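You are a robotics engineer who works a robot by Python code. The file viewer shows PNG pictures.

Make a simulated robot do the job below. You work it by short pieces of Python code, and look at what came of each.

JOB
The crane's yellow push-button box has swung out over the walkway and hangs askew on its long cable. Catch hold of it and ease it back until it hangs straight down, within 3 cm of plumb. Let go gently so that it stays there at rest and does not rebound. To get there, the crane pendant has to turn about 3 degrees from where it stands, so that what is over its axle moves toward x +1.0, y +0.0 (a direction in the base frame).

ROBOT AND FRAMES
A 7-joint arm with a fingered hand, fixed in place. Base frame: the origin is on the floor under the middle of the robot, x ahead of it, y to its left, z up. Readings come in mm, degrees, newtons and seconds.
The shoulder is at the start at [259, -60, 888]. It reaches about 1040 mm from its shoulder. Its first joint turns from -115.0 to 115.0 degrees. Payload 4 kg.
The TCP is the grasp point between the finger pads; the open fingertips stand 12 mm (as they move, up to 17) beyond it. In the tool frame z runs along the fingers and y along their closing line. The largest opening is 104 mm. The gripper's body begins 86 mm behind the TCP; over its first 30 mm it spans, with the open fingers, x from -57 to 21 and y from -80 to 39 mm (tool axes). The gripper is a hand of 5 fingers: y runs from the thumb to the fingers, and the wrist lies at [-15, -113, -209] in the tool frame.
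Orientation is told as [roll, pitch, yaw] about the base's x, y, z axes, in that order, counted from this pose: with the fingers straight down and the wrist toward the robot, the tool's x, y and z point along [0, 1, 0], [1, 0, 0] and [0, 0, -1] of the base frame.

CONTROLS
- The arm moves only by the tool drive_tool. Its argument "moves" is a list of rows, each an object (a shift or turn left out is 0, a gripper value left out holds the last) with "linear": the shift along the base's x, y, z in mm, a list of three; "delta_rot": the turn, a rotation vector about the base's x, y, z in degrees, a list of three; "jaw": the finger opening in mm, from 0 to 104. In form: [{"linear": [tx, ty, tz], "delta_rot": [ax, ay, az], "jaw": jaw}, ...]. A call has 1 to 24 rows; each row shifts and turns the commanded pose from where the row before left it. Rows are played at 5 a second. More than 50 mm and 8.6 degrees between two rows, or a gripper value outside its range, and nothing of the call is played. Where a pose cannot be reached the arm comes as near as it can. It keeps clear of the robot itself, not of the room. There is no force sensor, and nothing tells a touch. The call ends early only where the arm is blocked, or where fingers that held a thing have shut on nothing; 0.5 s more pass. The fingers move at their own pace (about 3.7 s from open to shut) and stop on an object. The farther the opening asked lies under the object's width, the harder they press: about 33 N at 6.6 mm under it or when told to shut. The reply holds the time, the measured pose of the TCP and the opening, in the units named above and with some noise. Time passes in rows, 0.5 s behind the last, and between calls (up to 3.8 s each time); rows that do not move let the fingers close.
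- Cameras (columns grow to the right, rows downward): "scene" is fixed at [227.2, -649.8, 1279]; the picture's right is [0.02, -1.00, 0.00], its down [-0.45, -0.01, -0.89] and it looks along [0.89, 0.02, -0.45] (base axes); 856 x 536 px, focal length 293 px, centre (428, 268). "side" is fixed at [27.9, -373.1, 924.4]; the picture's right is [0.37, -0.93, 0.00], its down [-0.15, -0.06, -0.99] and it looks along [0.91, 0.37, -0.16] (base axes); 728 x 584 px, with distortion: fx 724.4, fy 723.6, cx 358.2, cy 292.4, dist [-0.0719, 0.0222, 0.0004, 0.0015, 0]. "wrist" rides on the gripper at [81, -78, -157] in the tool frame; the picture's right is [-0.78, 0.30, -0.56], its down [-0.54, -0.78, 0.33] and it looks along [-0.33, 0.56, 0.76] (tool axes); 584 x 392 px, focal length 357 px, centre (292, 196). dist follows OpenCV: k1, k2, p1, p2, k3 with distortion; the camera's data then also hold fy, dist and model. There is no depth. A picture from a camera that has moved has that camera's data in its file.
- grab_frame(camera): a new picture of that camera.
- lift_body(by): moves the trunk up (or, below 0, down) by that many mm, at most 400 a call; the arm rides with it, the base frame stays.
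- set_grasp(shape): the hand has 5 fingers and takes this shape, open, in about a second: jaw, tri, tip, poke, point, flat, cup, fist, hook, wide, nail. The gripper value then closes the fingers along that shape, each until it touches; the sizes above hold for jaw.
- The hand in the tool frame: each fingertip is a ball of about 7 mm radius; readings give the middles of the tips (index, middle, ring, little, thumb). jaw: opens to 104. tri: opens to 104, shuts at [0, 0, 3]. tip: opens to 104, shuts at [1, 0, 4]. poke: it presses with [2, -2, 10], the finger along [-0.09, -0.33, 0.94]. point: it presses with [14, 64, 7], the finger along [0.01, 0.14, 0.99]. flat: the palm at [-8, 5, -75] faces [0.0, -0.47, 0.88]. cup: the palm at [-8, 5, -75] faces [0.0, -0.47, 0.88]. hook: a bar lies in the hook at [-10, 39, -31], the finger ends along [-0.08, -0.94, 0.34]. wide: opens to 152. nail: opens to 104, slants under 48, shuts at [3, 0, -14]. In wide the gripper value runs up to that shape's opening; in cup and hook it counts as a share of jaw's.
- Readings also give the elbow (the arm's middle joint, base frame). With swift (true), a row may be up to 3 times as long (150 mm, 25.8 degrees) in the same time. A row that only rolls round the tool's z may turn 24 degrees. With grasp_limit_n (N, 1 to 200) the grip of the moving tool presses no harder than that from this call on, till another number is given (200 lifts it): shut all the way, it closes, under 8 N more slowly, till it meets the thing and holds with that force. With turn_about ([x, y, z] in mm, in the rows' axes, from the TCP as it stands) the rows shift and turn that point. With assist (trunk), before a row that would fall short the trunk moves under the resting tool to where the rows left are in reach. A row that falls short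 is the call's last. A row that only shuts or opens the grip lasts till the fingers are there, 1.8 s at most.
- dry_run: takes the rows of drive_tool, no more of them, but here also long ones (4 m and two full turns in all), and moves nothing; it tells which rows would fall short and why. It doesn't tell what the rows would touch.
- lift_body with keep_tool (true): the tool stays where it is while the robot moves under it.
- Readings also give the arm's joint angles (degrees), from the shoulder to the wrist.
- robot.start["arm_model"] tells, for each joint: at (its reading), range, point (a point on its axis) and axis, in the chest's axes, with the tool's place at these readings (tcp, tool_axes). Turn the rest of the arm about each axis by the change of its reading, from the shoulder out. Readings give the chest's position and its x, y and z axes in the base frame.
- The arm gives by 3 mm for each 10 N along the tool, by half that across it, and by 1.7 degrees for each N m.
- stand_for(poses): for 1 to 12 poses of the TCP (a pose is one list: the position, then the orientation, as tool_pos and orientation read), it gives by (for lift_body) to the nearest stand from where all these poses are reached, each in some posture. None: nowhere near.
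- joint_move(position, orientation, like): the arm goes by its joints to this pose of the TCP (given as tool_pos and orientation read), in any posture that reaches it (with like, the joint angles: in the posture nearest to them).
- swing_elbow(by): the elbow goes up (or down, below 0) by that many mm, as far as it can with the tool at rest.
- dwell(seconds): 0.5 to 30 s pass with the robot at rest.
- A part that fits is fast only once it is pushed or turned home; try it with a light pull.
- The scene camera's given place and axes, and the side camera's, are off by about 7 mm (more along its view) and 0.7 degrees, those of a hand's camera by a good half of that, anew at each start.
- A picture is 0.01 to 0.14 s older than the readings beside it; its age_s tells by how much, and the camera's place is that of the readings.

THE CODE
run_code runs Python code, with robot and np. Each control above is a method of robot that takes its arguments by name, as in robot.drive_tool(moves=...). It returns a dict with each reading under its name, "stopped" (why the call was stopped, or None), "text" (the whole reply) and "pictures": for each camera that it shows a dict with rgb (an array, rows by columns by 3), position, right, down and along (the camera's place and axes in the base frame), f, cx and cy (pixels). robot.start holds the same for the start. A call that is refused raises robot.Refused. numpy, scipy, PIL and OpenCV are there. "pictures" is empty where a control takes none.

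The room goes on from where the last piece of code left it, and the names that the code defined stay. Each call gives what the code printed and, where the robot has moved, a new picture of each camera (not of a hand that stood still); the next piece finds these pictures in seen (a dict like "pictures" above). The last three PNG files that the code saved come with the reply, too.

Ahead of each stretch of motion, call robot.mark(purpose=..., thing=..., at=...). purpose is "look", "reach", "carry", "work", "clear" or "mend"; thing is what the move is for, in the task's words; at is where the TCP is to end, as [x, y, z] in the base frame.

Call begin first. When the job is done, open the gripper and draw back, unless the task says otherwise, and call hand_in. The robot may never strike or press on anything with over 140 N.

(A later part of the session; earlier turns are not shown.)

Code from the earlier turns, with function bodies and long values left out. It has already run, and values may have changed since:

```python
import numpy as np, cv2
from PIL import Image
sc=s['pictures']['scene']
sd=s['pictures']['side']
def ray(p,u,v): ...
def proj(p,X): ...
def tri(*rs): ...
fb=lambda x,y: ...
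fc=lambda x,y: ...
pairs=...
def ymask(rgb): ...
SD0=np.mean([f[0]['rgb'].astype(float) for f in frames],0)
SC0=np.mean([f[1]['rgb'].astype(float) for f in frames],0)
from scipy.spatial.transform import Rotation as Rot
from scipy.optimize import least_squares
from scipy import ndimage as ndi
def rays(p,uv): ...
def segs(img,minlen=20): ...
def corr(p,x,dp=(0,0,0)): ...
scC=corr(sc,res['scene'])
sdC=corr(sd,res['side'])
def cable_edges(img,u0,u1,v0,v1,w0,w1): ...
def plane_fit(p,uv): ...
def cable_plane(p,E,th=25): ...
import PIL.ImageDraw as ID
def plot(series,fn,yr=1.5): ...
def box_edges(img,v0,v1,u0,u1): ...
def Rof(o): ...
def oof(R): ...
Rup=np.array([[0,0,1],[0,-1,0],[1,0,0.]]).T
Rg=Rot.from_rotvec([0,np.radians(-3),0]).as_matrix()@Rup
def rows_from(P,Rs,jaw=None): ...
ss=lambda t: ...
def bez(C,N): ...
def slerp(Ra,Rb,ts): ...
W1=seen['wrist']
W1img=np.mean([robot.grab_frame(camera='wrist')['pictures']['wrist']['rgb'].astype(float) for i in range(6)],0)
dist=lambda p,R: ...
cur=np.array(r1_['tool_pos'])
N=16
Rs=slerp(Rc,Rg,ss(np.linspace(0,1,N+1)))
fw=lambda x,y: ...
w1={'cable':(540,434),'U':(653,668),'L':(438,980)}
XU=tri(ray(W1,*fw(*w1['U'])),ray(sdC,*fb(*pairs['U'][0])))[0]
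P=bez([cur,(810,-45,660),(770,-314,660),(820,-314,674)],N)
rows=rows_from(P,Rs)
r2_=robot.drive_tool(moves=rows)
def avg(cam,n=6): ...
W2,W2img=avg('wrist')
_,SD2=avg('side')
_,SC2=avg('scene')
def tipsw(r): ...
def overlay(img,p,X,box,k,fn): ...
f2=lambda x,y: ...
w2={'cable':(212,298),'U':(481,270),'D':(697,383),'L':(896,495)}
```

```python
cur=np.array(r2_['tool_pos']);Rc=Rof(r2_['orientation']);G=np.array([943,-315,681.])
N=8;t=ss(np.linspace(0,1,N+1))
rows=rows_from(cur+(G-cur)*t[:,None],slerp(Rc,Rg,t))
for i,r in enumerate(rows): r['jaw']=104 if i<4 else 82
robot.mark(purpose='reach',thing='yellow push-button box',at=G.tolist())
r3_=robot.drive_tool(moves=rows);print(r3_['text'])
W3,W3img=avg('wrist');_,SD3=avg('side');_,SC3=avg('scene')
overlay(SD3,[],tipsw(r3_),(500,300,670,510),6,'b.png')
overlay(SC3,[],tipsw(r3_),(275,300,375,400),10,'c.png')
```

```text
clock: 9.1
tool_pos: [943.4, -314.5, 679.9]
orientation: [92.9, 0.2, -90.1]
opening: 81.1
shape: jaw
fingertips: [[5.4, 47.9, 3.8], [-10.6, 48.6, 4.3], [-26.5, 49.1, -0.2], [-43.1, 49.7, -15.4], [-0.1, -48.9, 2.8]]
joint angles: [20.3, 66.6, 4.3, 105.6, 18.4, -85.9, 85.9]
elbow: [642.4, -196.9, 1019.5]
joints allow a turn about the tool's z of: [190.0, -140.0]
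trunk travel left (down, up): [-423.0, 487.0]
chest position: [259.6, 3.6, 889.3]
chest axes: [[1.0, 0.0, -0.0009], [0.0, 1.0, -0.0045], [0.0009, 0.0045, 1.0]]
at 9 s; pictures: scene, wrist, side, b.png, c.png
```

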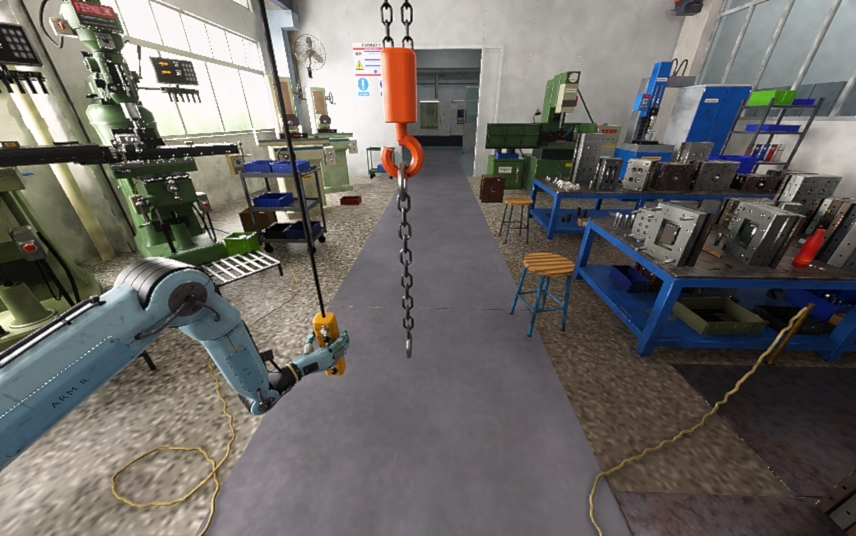

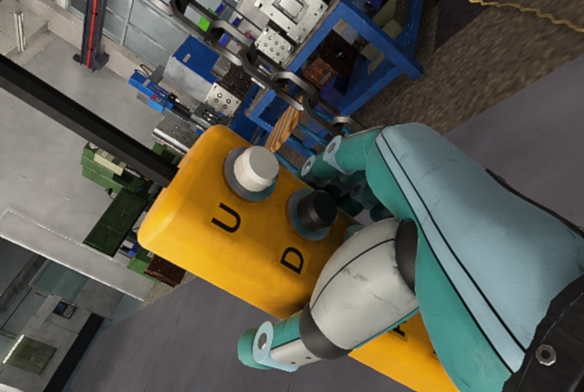

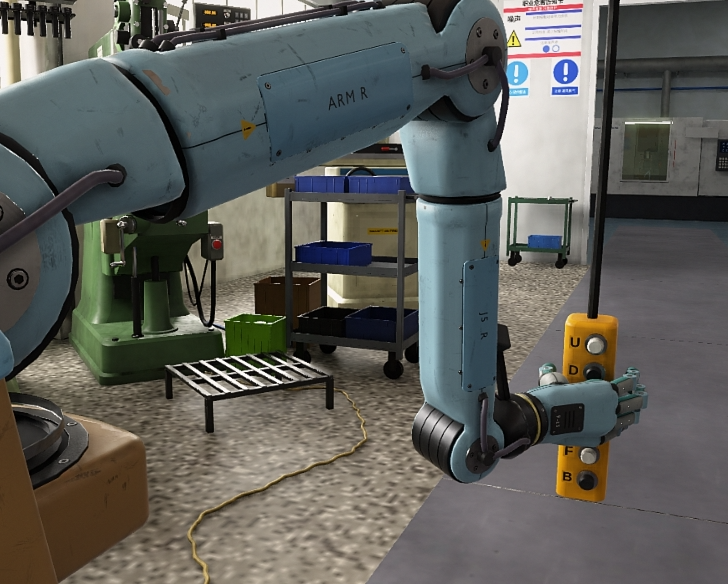

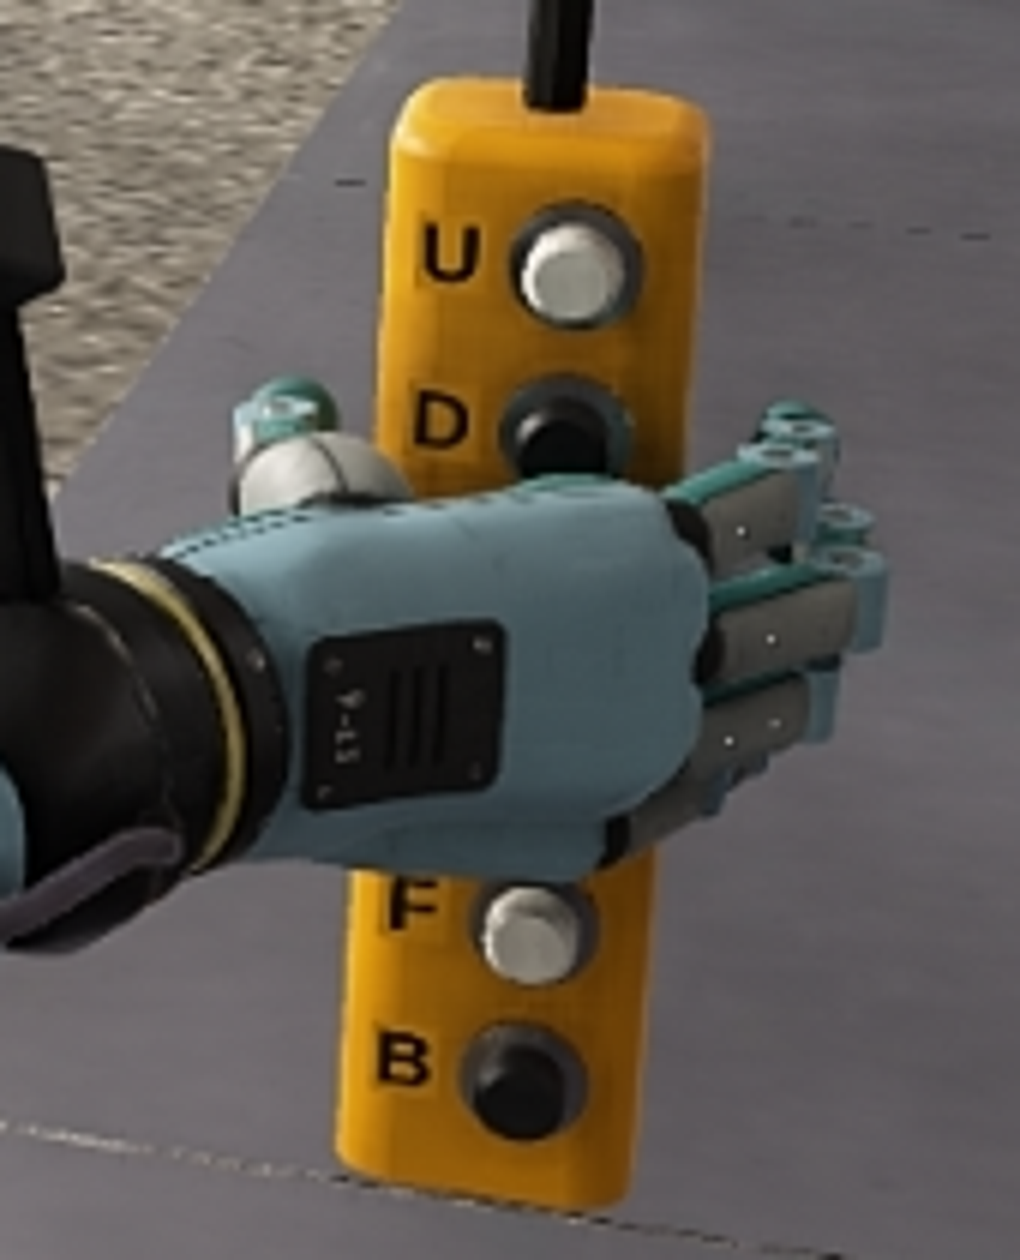

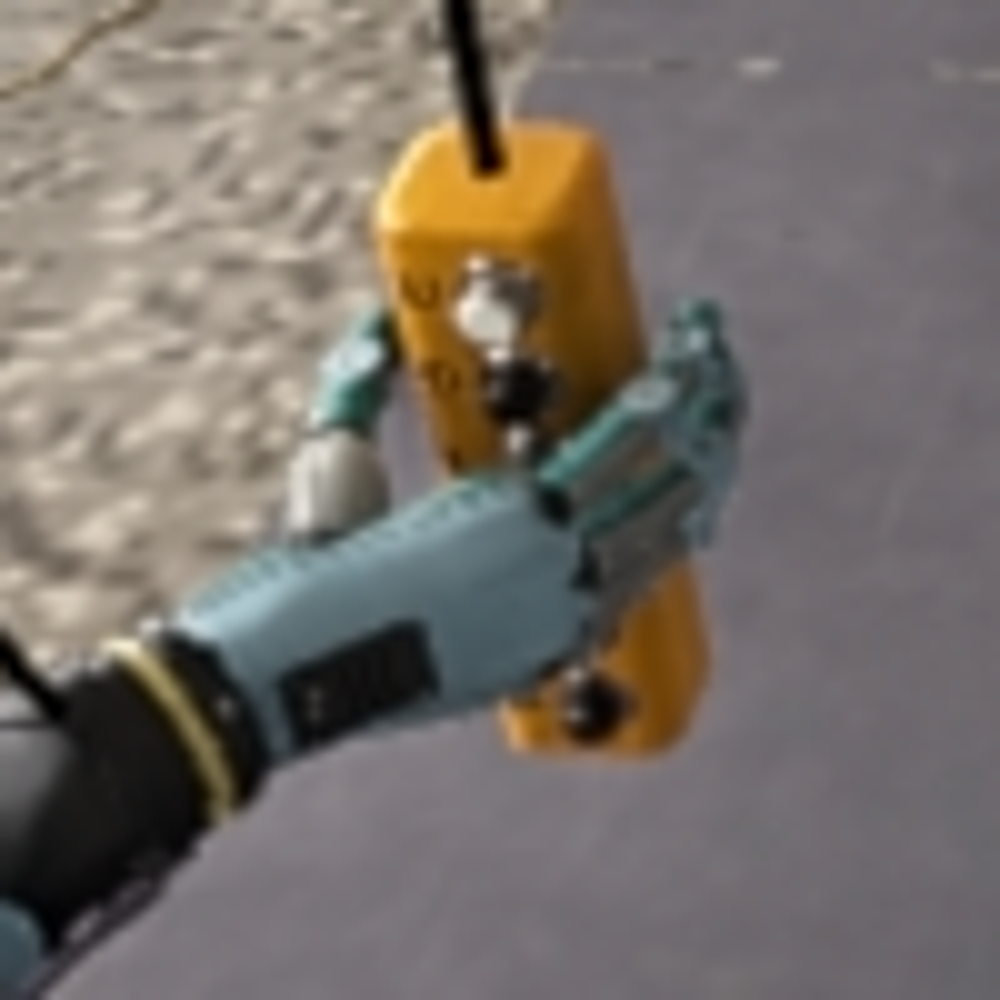

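```python
print(tri(ray(W2,*(np.array(f2(*w2['U']))+[2,6])),ray(W3,263+2,164+6)))
robot.mark(purpose='reach',thing='yellow push-button box',at=[943,-313,680])
r4_=robot.drive_tool(moves=[{'linear':[0,1.5,0],'jaw':74},{'jaw':52}],grasp_limit_n=12);print(r4_['text'])
W4,W4img=avg('wrist');_,SD4=avg('side');_,SC4=avg('scene')
overlay(SD4,[],tipsw(r4_),(500,300,670,510),6,'b.png')
overlay(SC4,[],tipsw(r4_),(275,300,375,400),10,'c.png')
```

```text
(array([ 898.763, -325.059,  724.03 ]), [np.float64(0.2099721995507366), np.float64(0.20997219955084728)])
clock: 10.9
tool_pos: [940.9, -313.0, 680.2]
orientation: [92.9, 0.0, -90.1]
opening: 55.2
shape: jaw
fingertips: [[5.9, 33.7, 4.2], [-10.9, 34.1, 4.2], [-27.2, 33.8, -0.1], [-43.8, 34.5, -11.8], [0.2, -36.5, 3.0]]
joint angles: [20.2, 66.5, 4.3, 105.8, 18.4, -86.1, 85.9]
elbow: [637.7, -193.7, 1020.4]
joints allow a turn about the tool's z of: [190.0, -140.0]
trunk travel left (down, up): [-423.0, 487.0]
chest position: [259.6, 3.5, 889.3]
chest axes: [[1.0, 0.0, -0.0009], [0.0, 1.0, -0.0044], [0.0009, 0.0044, 1.0]]
at 11 s; pictures: scene, wrist, side, b.png, c.png
```

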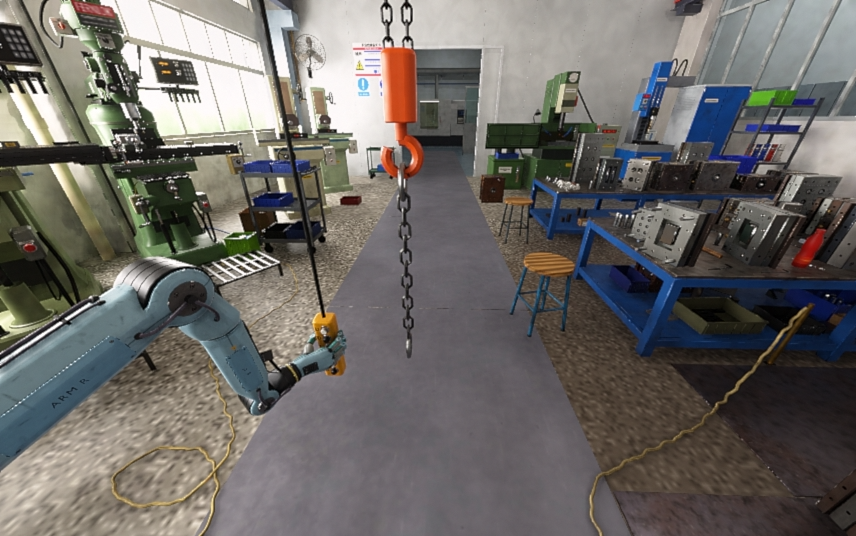

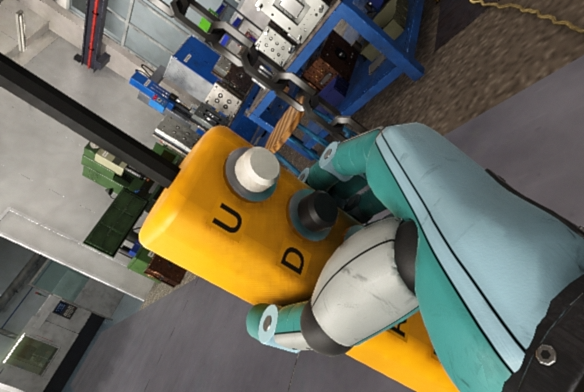

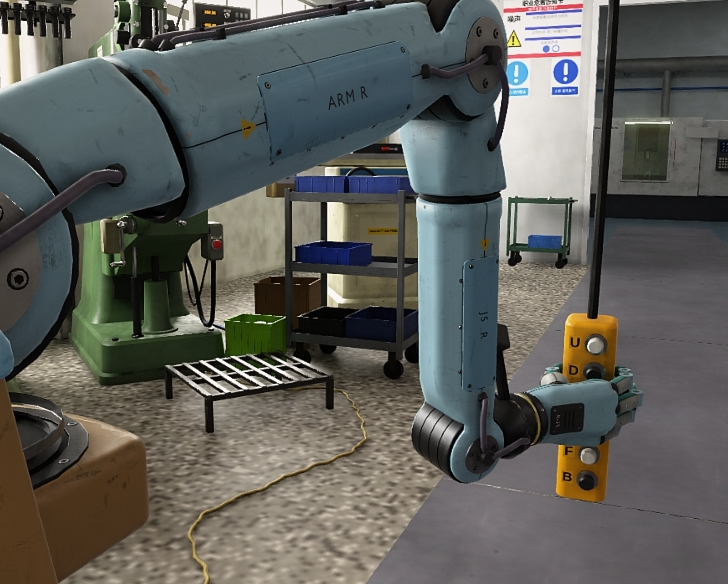

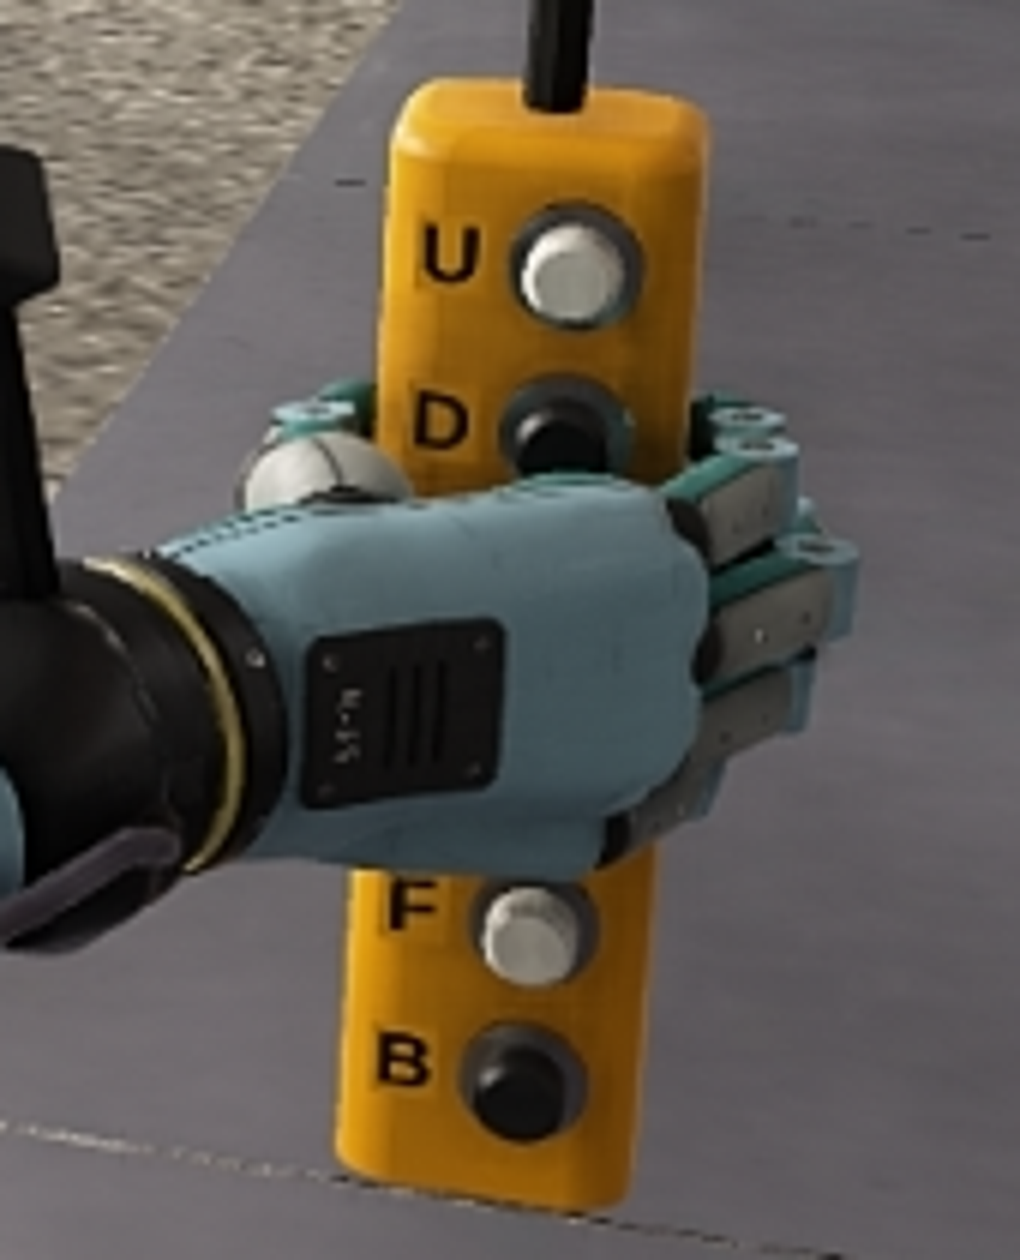

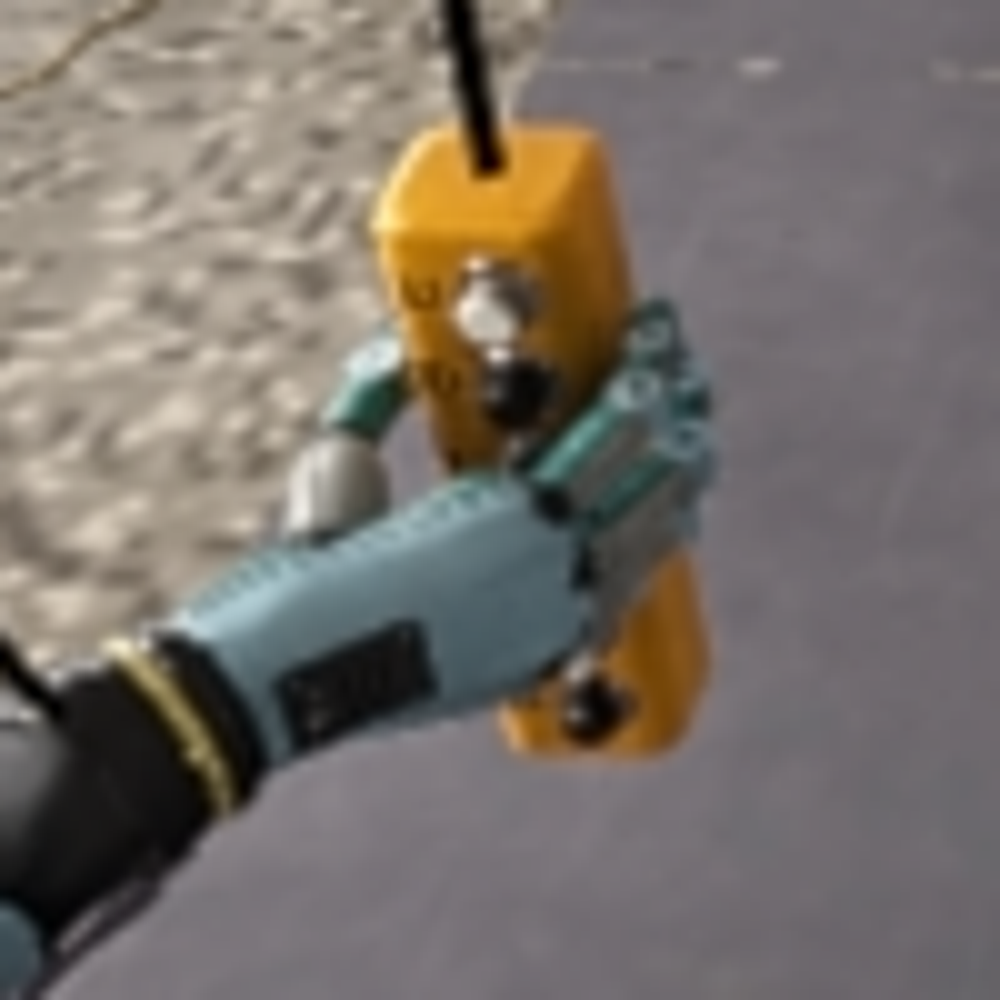

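```python
N=12;t=ss(np.linspace(0,1,N+1));L=2500.;th0=np.radians(3.0)
th=th0-t*80/L
P=np.c_[L*np.sin(th),0*th,-L*np.cos(th)];Rs=[Rot.from_rotvec([0,-a,0]).as_matrix()@Rup for a in th]
robot.mark(purpose='work',thing='yellow push-button box',at=(np.array(r4_['tool_pos'])+P[-1]-P[0]).round().tolist())
r5_=robot.drive_tool(moves=rows_from(P,Rs));print(r5_['text'])
W5,W5img=avg('wrist',10);_,SD5=avg('side',10);_,SC5=avg('scene',10)
overlay(SD5,[],tipsw(r5_),(500,310,670,530),6,'b.png')
overlay(SC5,[],tipsw(r5_),(265,310,365,410),10,'c.png')
```

```text
clock: 13.7
tool_pos: [861.5, -312.5, 679.1]
orientation: [91.4, -0.3, -90.1]
opening: 54.4
shape: jaw
fingertips: [[6.3, 33.3, 3.6], [-10.9, 34.1, 4.2], [-27.2, 33.8, -0.1], [-42.8, 32.5, -12.2], [0.2, -36.5, 3.0]]
joint angles: [22.4, 64.6, 2.6, 118.6, 15.7, -95.1, 89.5]
elbow: [625.0, -211.2, 1032.6]
joints allow a turn about the tool's z of: [190.0, -110.0]
trunk travel left (down, up): [-423.0, 487.0]
chest position: [259.6, 3.5, 889.3]
chest axes: [[1.0, 0.0, -0.0008], [0.0, 1.0, -0.0044], [0.0008, 0.0044, 1.0]]
at 14 s; pictures: scene, wrist, side, b.png, c.png
```

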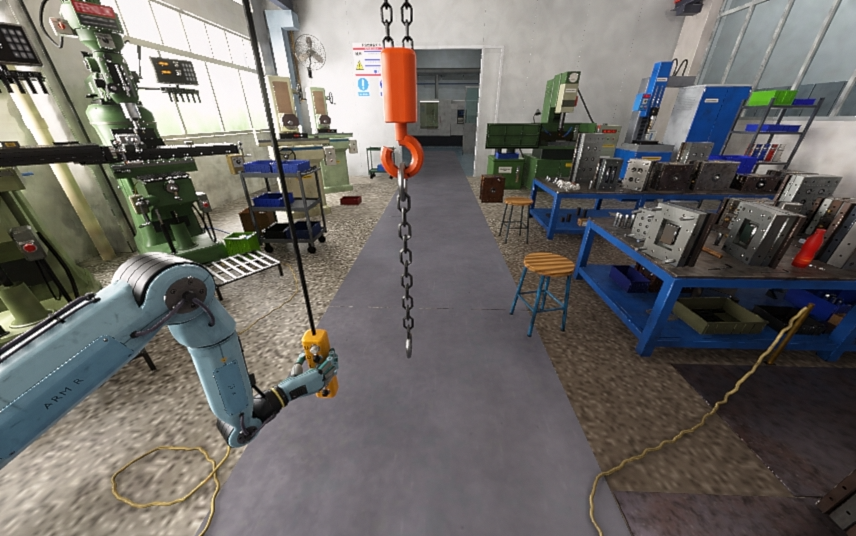

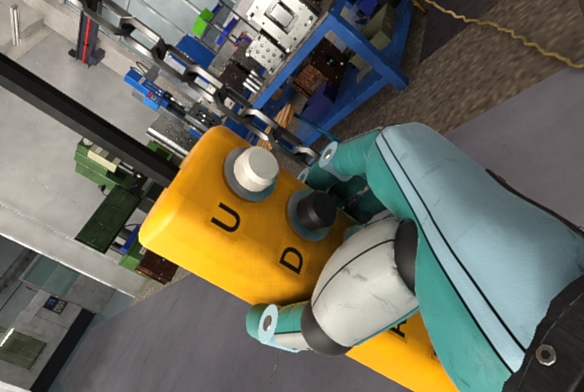

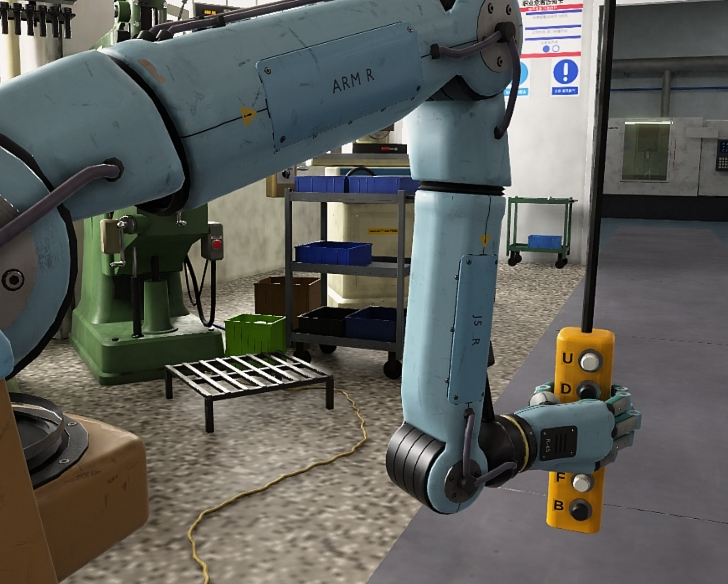

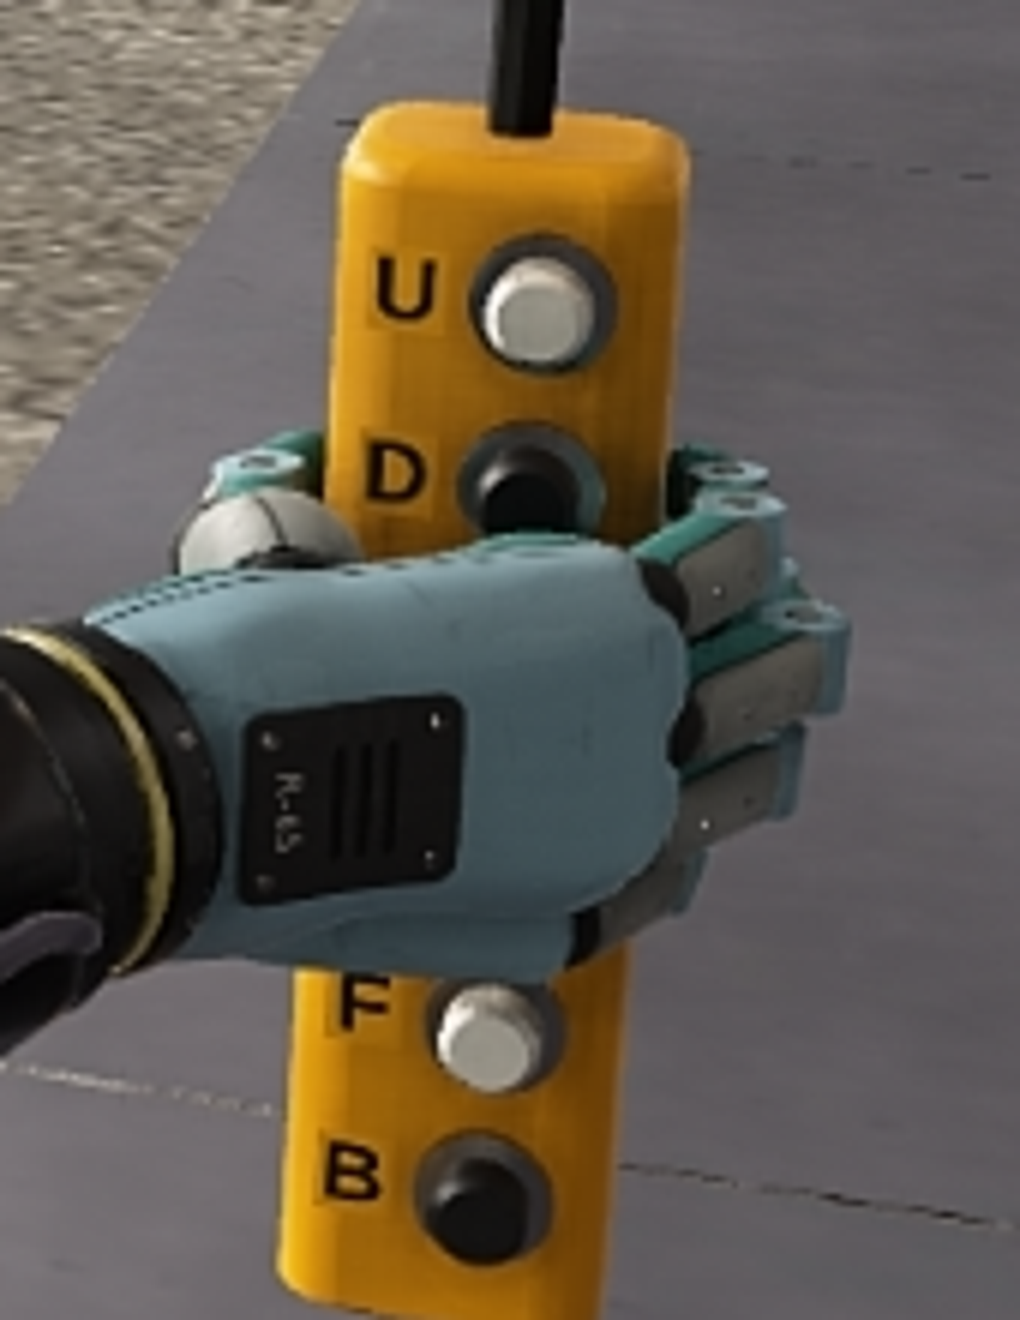

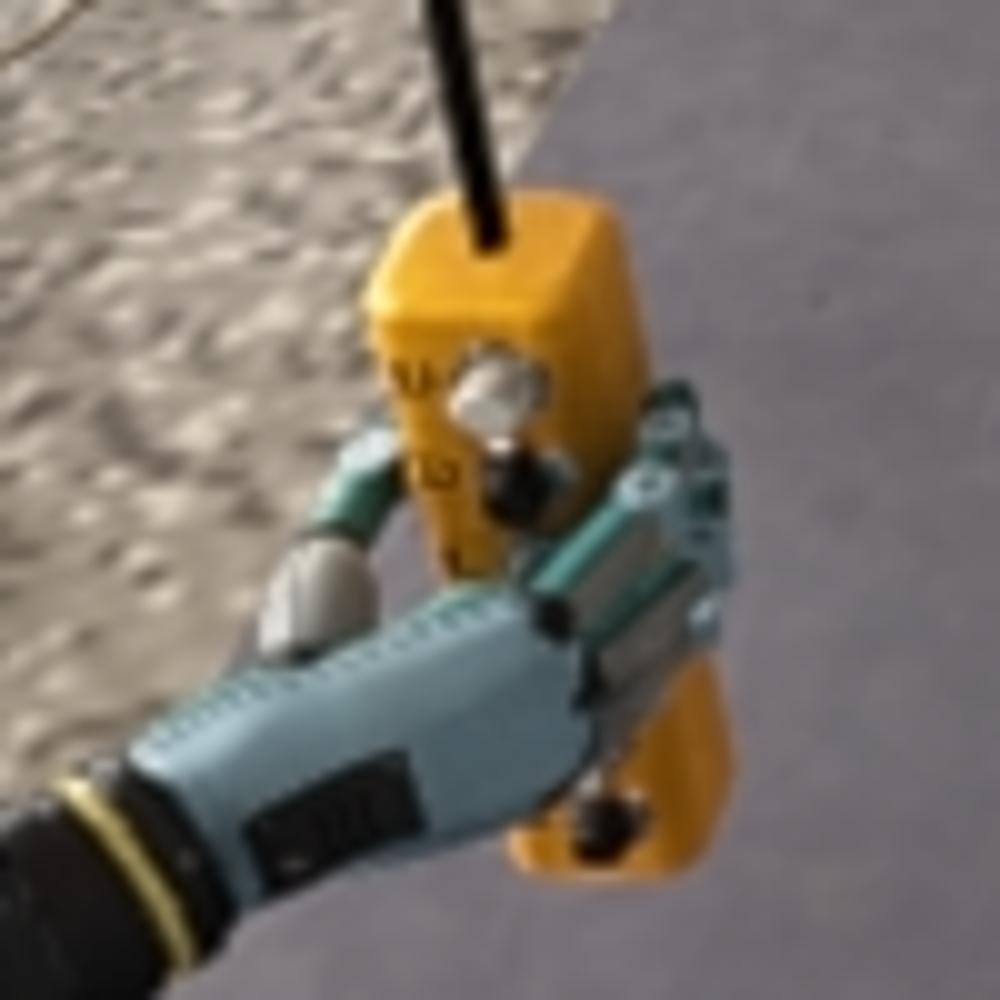

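```python
def find_cable(img,u0r,u1r,v1):
    g=img.mean(2);v=np.arange(0,v1);best=None
    for a in np.arange(*u0r,0.5):
        for b in np.arange(*u1r,0.5):
            m=ndi.map_coordinates(g,[v,a+(b-a)*v/v1],order=1).mean()
            if best is None or m<best[0]:best=(m,a,b)
    return best
def cable_line(SC,SD,v1,v2,ur1,ur2):
    _,a,b=find_cable(SC,*ur1,v1);Ea=cable_edges(SC,a-.6,b-.3,0,v1,5.3,3.2)
    _,a,b=find_cable(SD,*ur2,v2);Eb=cable_edges(SD,a-2.7,b-2.7,0,v2,12,11)
    nr1,s1,c1=plane_fit(scC,Ea[Ea[:,4]>25][:,[3,0]]);nr2,s2,c2=plane_fit(sdC,Eb[Eb[:,4]>25][:,[3,0]])
    def at(z):
        A=np.array([nr1[:2],nr2[:2]]);b=np.array([nr1@scC['position']-nr1[2]*z,nr2@sdC['position']-nr2[2]*z]);return np.linalg.solve(A,b)
    print(s1,s2,c1,c2,'at 680',at(680),'tilt',np.degrees(np.arctan((at(1680)-at(680))/1000)))
    return at
c0=cable_line(SC0,SD0,310,310,((255,267),(318,328)),((610,622),(590,600)))
c4=cable_line(SC4,SD4,310,310,((255,267),(318,328)),((610,622),(590,600)))
c5=cable_line(SC5,SD5,327,324,((240,255),(305,320)),((605,620),(584,598)))
def LL(a,b):
    d0=a(680)[0]-b(680)[0];d1=a(1680)[0]-b(1680)[0];return d0,np.degrees((d0-d1)/1000),d0/(d0-d1)*1000
print(LL(c0,c5),LL(c4,c5))
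def edge_pts(img,a,b,half=3,step=1.0):
    y=img[...,0]-img[...,2];a=np.array(a,float);b=np.array(b,float);l=np.linalg.norm(b-a);d=(b-a)/l;n=np.array([d[1],-d[0]]);out=[]
    q=np.arange(-half,half+.01,.25)
    for t in np.arange(0,l,step):
        c=a+d*t;pr=ndi.map_coordinates(y,[c[1]+q*n[1],c[0]+q*n[0]],order=1);g=np.diff(pr)*np.sign(pr[-1]-pr[0]);g=np.clip(g-0.25*g.max(),0,None)
        out.append(c+n*((g*(q[1:]+q[:-1])/2).sum()/g.sum()))
    return np.array(out)
g5=lambda x,y:(265+x/10-.5,310+y/10-.5)
Lp=np.r_[edge_pts(SC5,g5(372,335),g5(392,410)),edge_pts(SC5,g5(418,505),g5(436,570))]
Rp=np.r_[edge_pts(SC5,g5(622,240),g5(650,370)),edge_pts(SC5,g5(718,670),g5(735,750))]
for pts in(Lp,Rp):
    n=plane_fit(scC,pts);print(n,np.degrees(np.arctan(-n[0][2]/n[0][0])))
```

```text
0.11028185043159651 0.10944735924212338 280 278 at 680 [ 919.678 -318.715] tilt [-1.683 -0.905]
0.09271247487576355 0.11289350168206867 267 283 at 680 [ 919.17  -318.722] tilt [-1.653 -0.903]
0.15482110831266732 0.11044331400218867 295 300 at 680 [ 842.474 -318.614] tilt [ 0.156 -0.917]
(np.float64(77.20440035760498), np.float64(1.83914243765506), np.float64(2405.1896197714273)) (np.float64(76.69578112797797), np.float64(1.8097877948271182), np.float64(2428.0993482509475))
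(array([-0.528,  0.849, -0.012]), np.float64(0.07088714414167532), np.int64(15)) -1.2822874438990892
(array([-0.445,  0.895, -0.011]), np.float64(0.06554210954980867), np.int64(22)) -1.4684617456033584
at 14 s; pictures: none, as the robot has not moved
```

```python
N=10;t=ss(np.linspace(0,1,N+1));th0=54/L
th=th0*(1-t)
P=np.c_[L*np.sin(th),0*th,-L*np.cos(th)];Rs=[Rot.from_rotvec([0,-a,0]).as_matrix()@Rup for a in th]
robot.mark(purpose='work',thing='yellow push-button box',at=(np.array(r5_['tool_pos'])+P[-1]-P[0]).round().tolist())
r6_=robot.drive_tool(moves=rows_from(P,Rs));print(r6_['text'])
W6,W6img=avg('wrist',10);_,SD6=avg('side',10);_,SC6=avg('scene',10)
c6=cable_line(SC6,SD6,340,334,((225,245),(298,312)),((602,618),(578,594)))
print(LL(c0,c6))
overlay(SC6,[],tipsw(r6_),(255,325,355,425),10,'c.png')
```

```text
clock: 16.0
tool_pos: [808.6, -313.2, 678.3]
orientation: [90.2, -0.3, -90.3]
opening: 54.4
shape: jaw
fingertips: [[5.7, 34.4, 3.5], [-10.9, 34.1, 4.2], [-27.2, 33.8, -0.1], [-42.3, 34.4, -12.5], [0.3, -36.2, 2.6]]
joint angles: [23.4, 64.1, 0.8, 126.5, 14.3, -100.7, 92.1]
elbow: [623.3, -216.7, 1038.5]
joints allow a turn about the tool's z of: [180.0, -100.0]
trunk travel left (down, up): [-423.0, 487.0]
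chest position: [259.5, 3.5, 889.9]
chest axes: [[1.0, 0.0, -0.0008], [0.0, 1.0, -0.0044], [0.0008, 0.0044, 1.0]]
0.14239503448751786 0.11201833051613612 308 307 at 680 [ 790.116 -318.557] tilt [ 1.488 -0.913]
(np.float64(129.56266028322193), np.float64(3.1715670357176764), np.float64(2340.6075082490174))
at 16 s; pictures: scene, wrist, side, c.png
```

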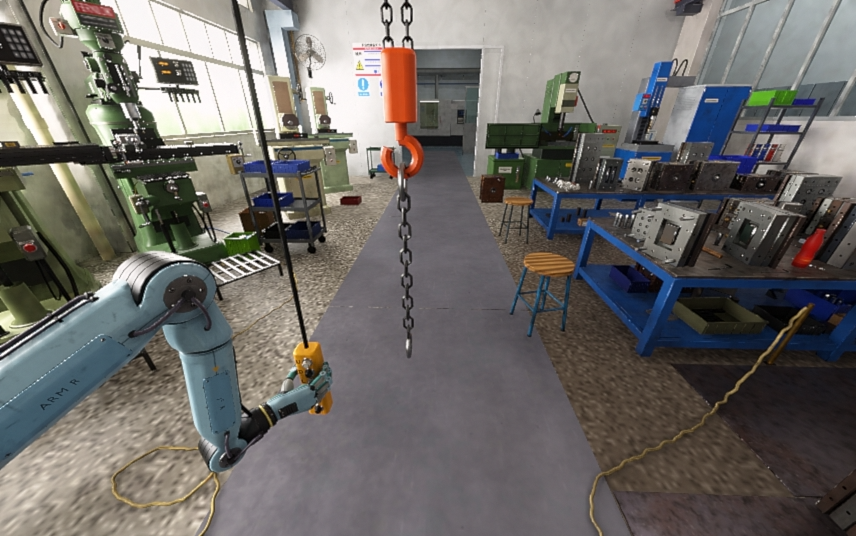

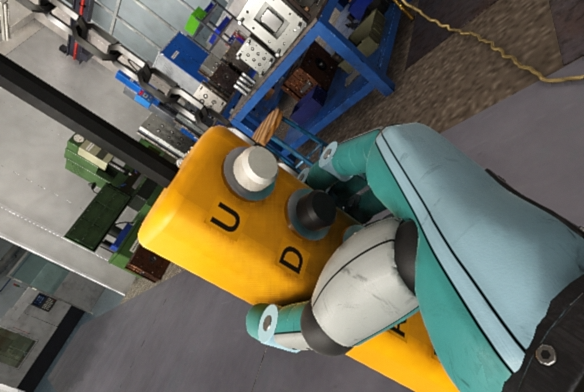

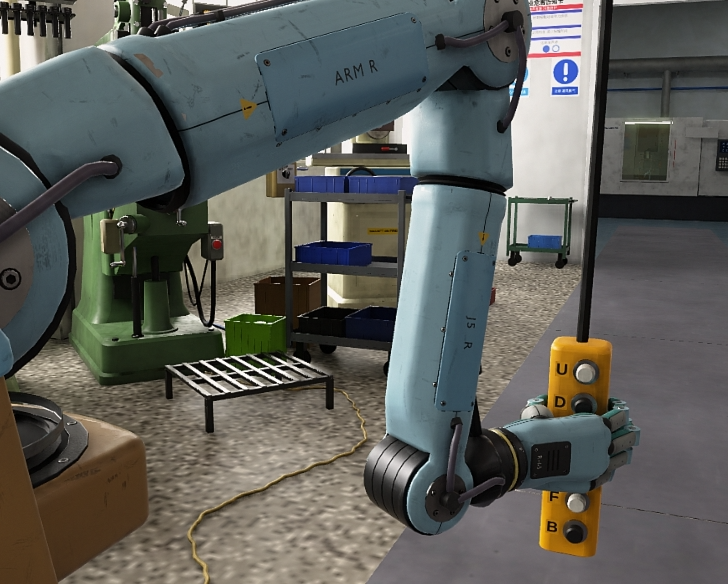

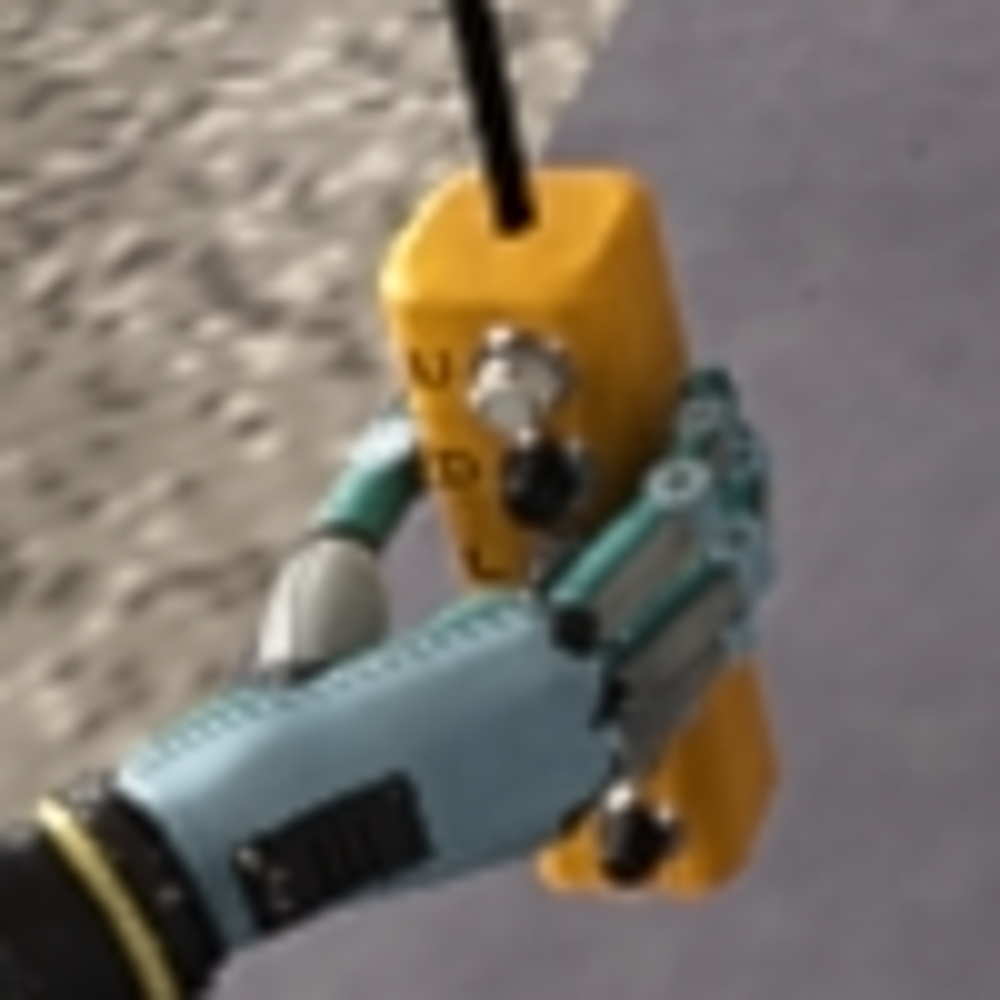

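```python
g6=lambda x,y:(255+x/10-.5,325+y/10-.5)
Lp=np.r_[edge_pts(SC6,g6(387,320),g6(405,390)),edge_pts(SC6,g6(435,500),g6(457,570))]
Rp=np.r_[edge_pts(SC6,g6(655,225),g6(686,350)),edge_pts(SC6,g6(759,685),g6(776,755))]
for pts in(Lp,Rp):
    n=plane_fit(scC,pts);print(n,np.degrees(np.arctan(-n[0][2]/n[0][0])))
def wcal(p,img,excl):
    Ls,l=segs(img,15);n=np.cross(rays(p,Ls[:,:2]),rays(p,Ls[:,2:]));n/=np.linalg.norm(n,axis=1)[:,None]
    mid=(Ls[:,:2]+Ls[:,2:])/2;ex=np.array([any(cv2.pointPolygonTest(np.array(e,np.float32),(float(m[0]),float(m[1])),False)>0 for e in excl) for m in mid]);x=np.zeros(3)
    for th_ in(2,1.5,1,.8):
        nn=Rot.from_rotvec(x).apply(n);ax=np.abs(nn).argmin(1);ok=(np.abs(nn).min(1)<np.radians(th_))&~ex&(ax==2)
        r=least_squares(lambda y:np.r_[Rot.from_rotvec(y).apply(n[ok])[:,2]*l[ok],y*20],x,loss='soft_l1',f_scale=.1);x=r.x
    print('  wcal',np.degrees(x),ok.sum());return corr(p,x)
exW=[[(0,45),(180,150),(220,115),(300,160),(390,115),(584,200),(584,392),(220,392),(90,280),(0,195),(0,155),(120,215),(140,190),(0,90)]]
for nm,p,img,es in(('W2',W2,W2img,[(f2(150,536),f2(780,833)),(f2(410,140),f2(1110,547))]),('W6',W6,W6img,[((148,251),(246,303)),((230,130),(296,176))]),('W4',W4,W4img,[((148,251),(246,303)),((230,130),(296,176))])):
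    pc=wcal(p,img,exW)
    for a,b in es:
        pts=edge_pts(img,a,b)
        for q in(p,pc):
            n=plane_fit(q,pts);print(nm,n,np.degrees(np.arctan(-n[0][2]/n[0][0])).round(2))
pts=edge_pts(W1img,fw(312,452),fw(97,862));n=plane_fit(W1,pts);print('W1',n,np.degrees(np.arctan(-n[0][2]/n[0][0])))
N=8;t=ss(np.linspace(0,1,N+1));cur=np.array(r6_['tool_pos'])
Pb=cur+np.outer(t,[-125,0,-15]);Rb=slerp(Rup,Rot.from_rotvec([0,np.radians(8),0]).as_matrix()@Rup,t)
back=rows_from(Pb,Rb,jaw=104);print([round(dist(p,R)) for p,R in zip(Pb,Rb)])
print(robot.dry_run(moves=back)['text'])
```

```text
(array([-0.556,  0.831, -0.003]), np.float64(0.10488529480852028), np.int64(16)) -0.29419621034940807
(array([-0.468,  0.884, -0.   ]), np.float64(0.03413783856846461), np.int64(18)) -0.05580769359741277
  wcal [-0.03  -0.213  0.   ] 33
W2 (array([0.181, 0.984, 0.007]), np.float64(0.08911971286305043), np.int64(140)) -2.18
W2 (array([0.181, 0.984, 0.007]), np.float64(0.08911971286304934), np.int64(140)) -2.24
W2 (array([0.4  , 0.916, 0.025]), np.float64(0.14510528776572915), np.int64(146)) -3.62
W2 (array([0.399, 0.916, 0.026]), np.float64(0.14510528776580978), np.int64(146)) -3.77
  wcal [ 0.161 -0.042  0.   ] 29
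W6 (array([ 0.298,  0.955, -0.007]), np.float64(0.07257012747273721), np.int64(111)) 1.25
W6 (array([ 0.298,  0.955, -0.004]), np.float64(0.07257012747275292), np.int64(111)) 0.7
W6 (array([ 0.632,  0.775, -0.017]), np.float64(1.9355672053809856), np.int64(81)) 1.51
W6 (array([ 0.632,  0.775, -0.014]), np.float64(1.9355672053810615), np.int64(81)) 1.27
  wcal [ 0.279 -0.038  0.   ] 29
W4 (array([0.297, 0.955, 0.01 ]), np.float64(0.06451306882240944), np.int64(107)) -1.99
W4 (array([0.297, 0.955, 0.015]), np.float64(0.06451306882238071), np.int64(107)) -2.92
W4 (array([0.633, 0.774, 0.01 ]), np.float64(1.1444761305595421), np.int64(81)) -0.89
W4 (array([0.633, 0.774, 0.014]), np.float64(1.144476130559318), np.int64(81)) -1.27
W1 (array([0.749, 0.66 , 0.049]), np.float64(0.06711810570510737), np.int64(75)) -3.761305545139157
[432, 427, 415, 398, 380, 361, 346, 336, 332]
every row is in reach
fingertips at the last pose, as now bent (base frame): [[688.0, -347.0, 668.0], [686.0, -347.0, 651.0], [680.0, -347.0, 636.0], [666.0, -347.0, 622.0], [687.0, -277.0, 663.0]]
at 16 s; pictures: scene, wrist, side
```

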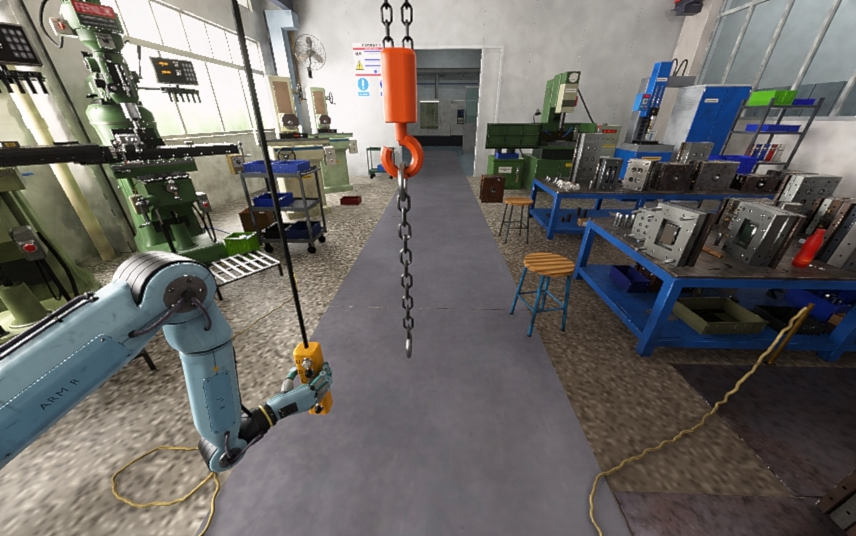

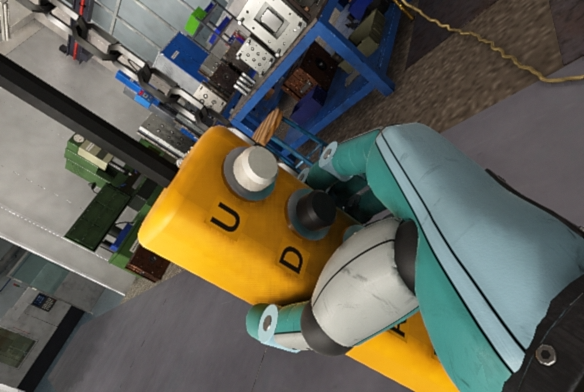

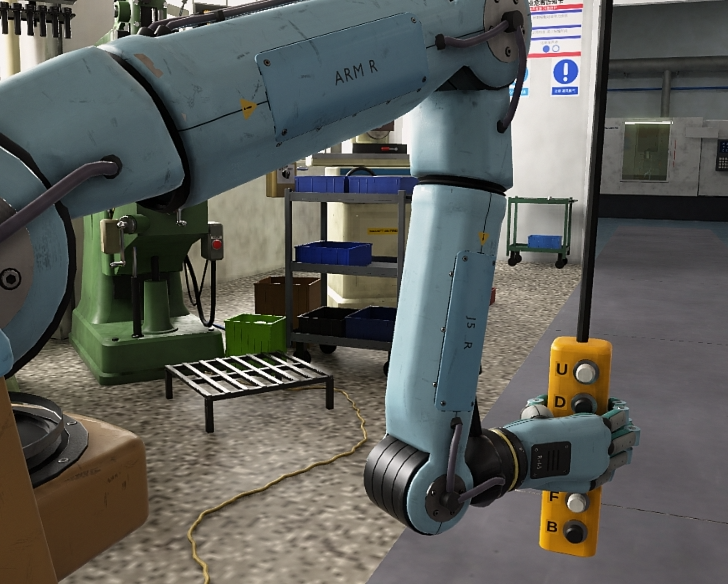

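```python
robot.mark(purpose='clear',thing='yellow push-button box',at=Pb[-1].round().tolist())
r7_=robot.drive_tool(moves=[{'jaw':60},{'jaw':88}]+back);print(r7_['text'])
W7,W7img=avg('wrist',10);_,SD7=avg('side',10);_,SC7=avg('scene',10)
c7=cable_line(SC7,SD7,340,334,((225,245),(298,312)),((602,618),(578,594)))
print(LL(c0,c7))
overlay(SC7,[],tipsw(r7_),(255,325,355,425),10,'c.png')
```

```text
clock: 19.7
tool_pos: [683.2, -312.9, 663.7]
orientation: [82.0, 0.0, -90.3]
opening: 97.6
shape: jaw
fingertips: [[6.5, 58.3, 2.7], [-11.4, 59.5, 4.1], [-28.0, 59.1, 0.8], [-42.4, 56.3, -17.8], [0.0, -59.9, 0.5]]
joint angles: [26.6, 66.0, -5.7, 142.9, 8.5, -111.2, 94.8]
elbow: [619.7, -245.8, 1023.9]
joints allow a turn about the tool's z of: [30.0, -70.0]
trunk travel left (down, up): [-423.0, 487.0]
chest position: [259.5, 4.3, 888.0]
chest axes: [[1.0, 0.0, -0.0007], [0.0, 1.0, -0.0044], [0.0007, 0.0044, 1.0]]
0.1385985006319881 0.11584352384166265 311 307 at 680 [ 789.587 -318.561] tilt [ 1.502 -0.912]
(np.float64(130.0910170475712), np.float64(3.1855011077265125), np.float64(2339.8724336686682))
at 28 s; pictures: scene, wrist, side, c.png
```

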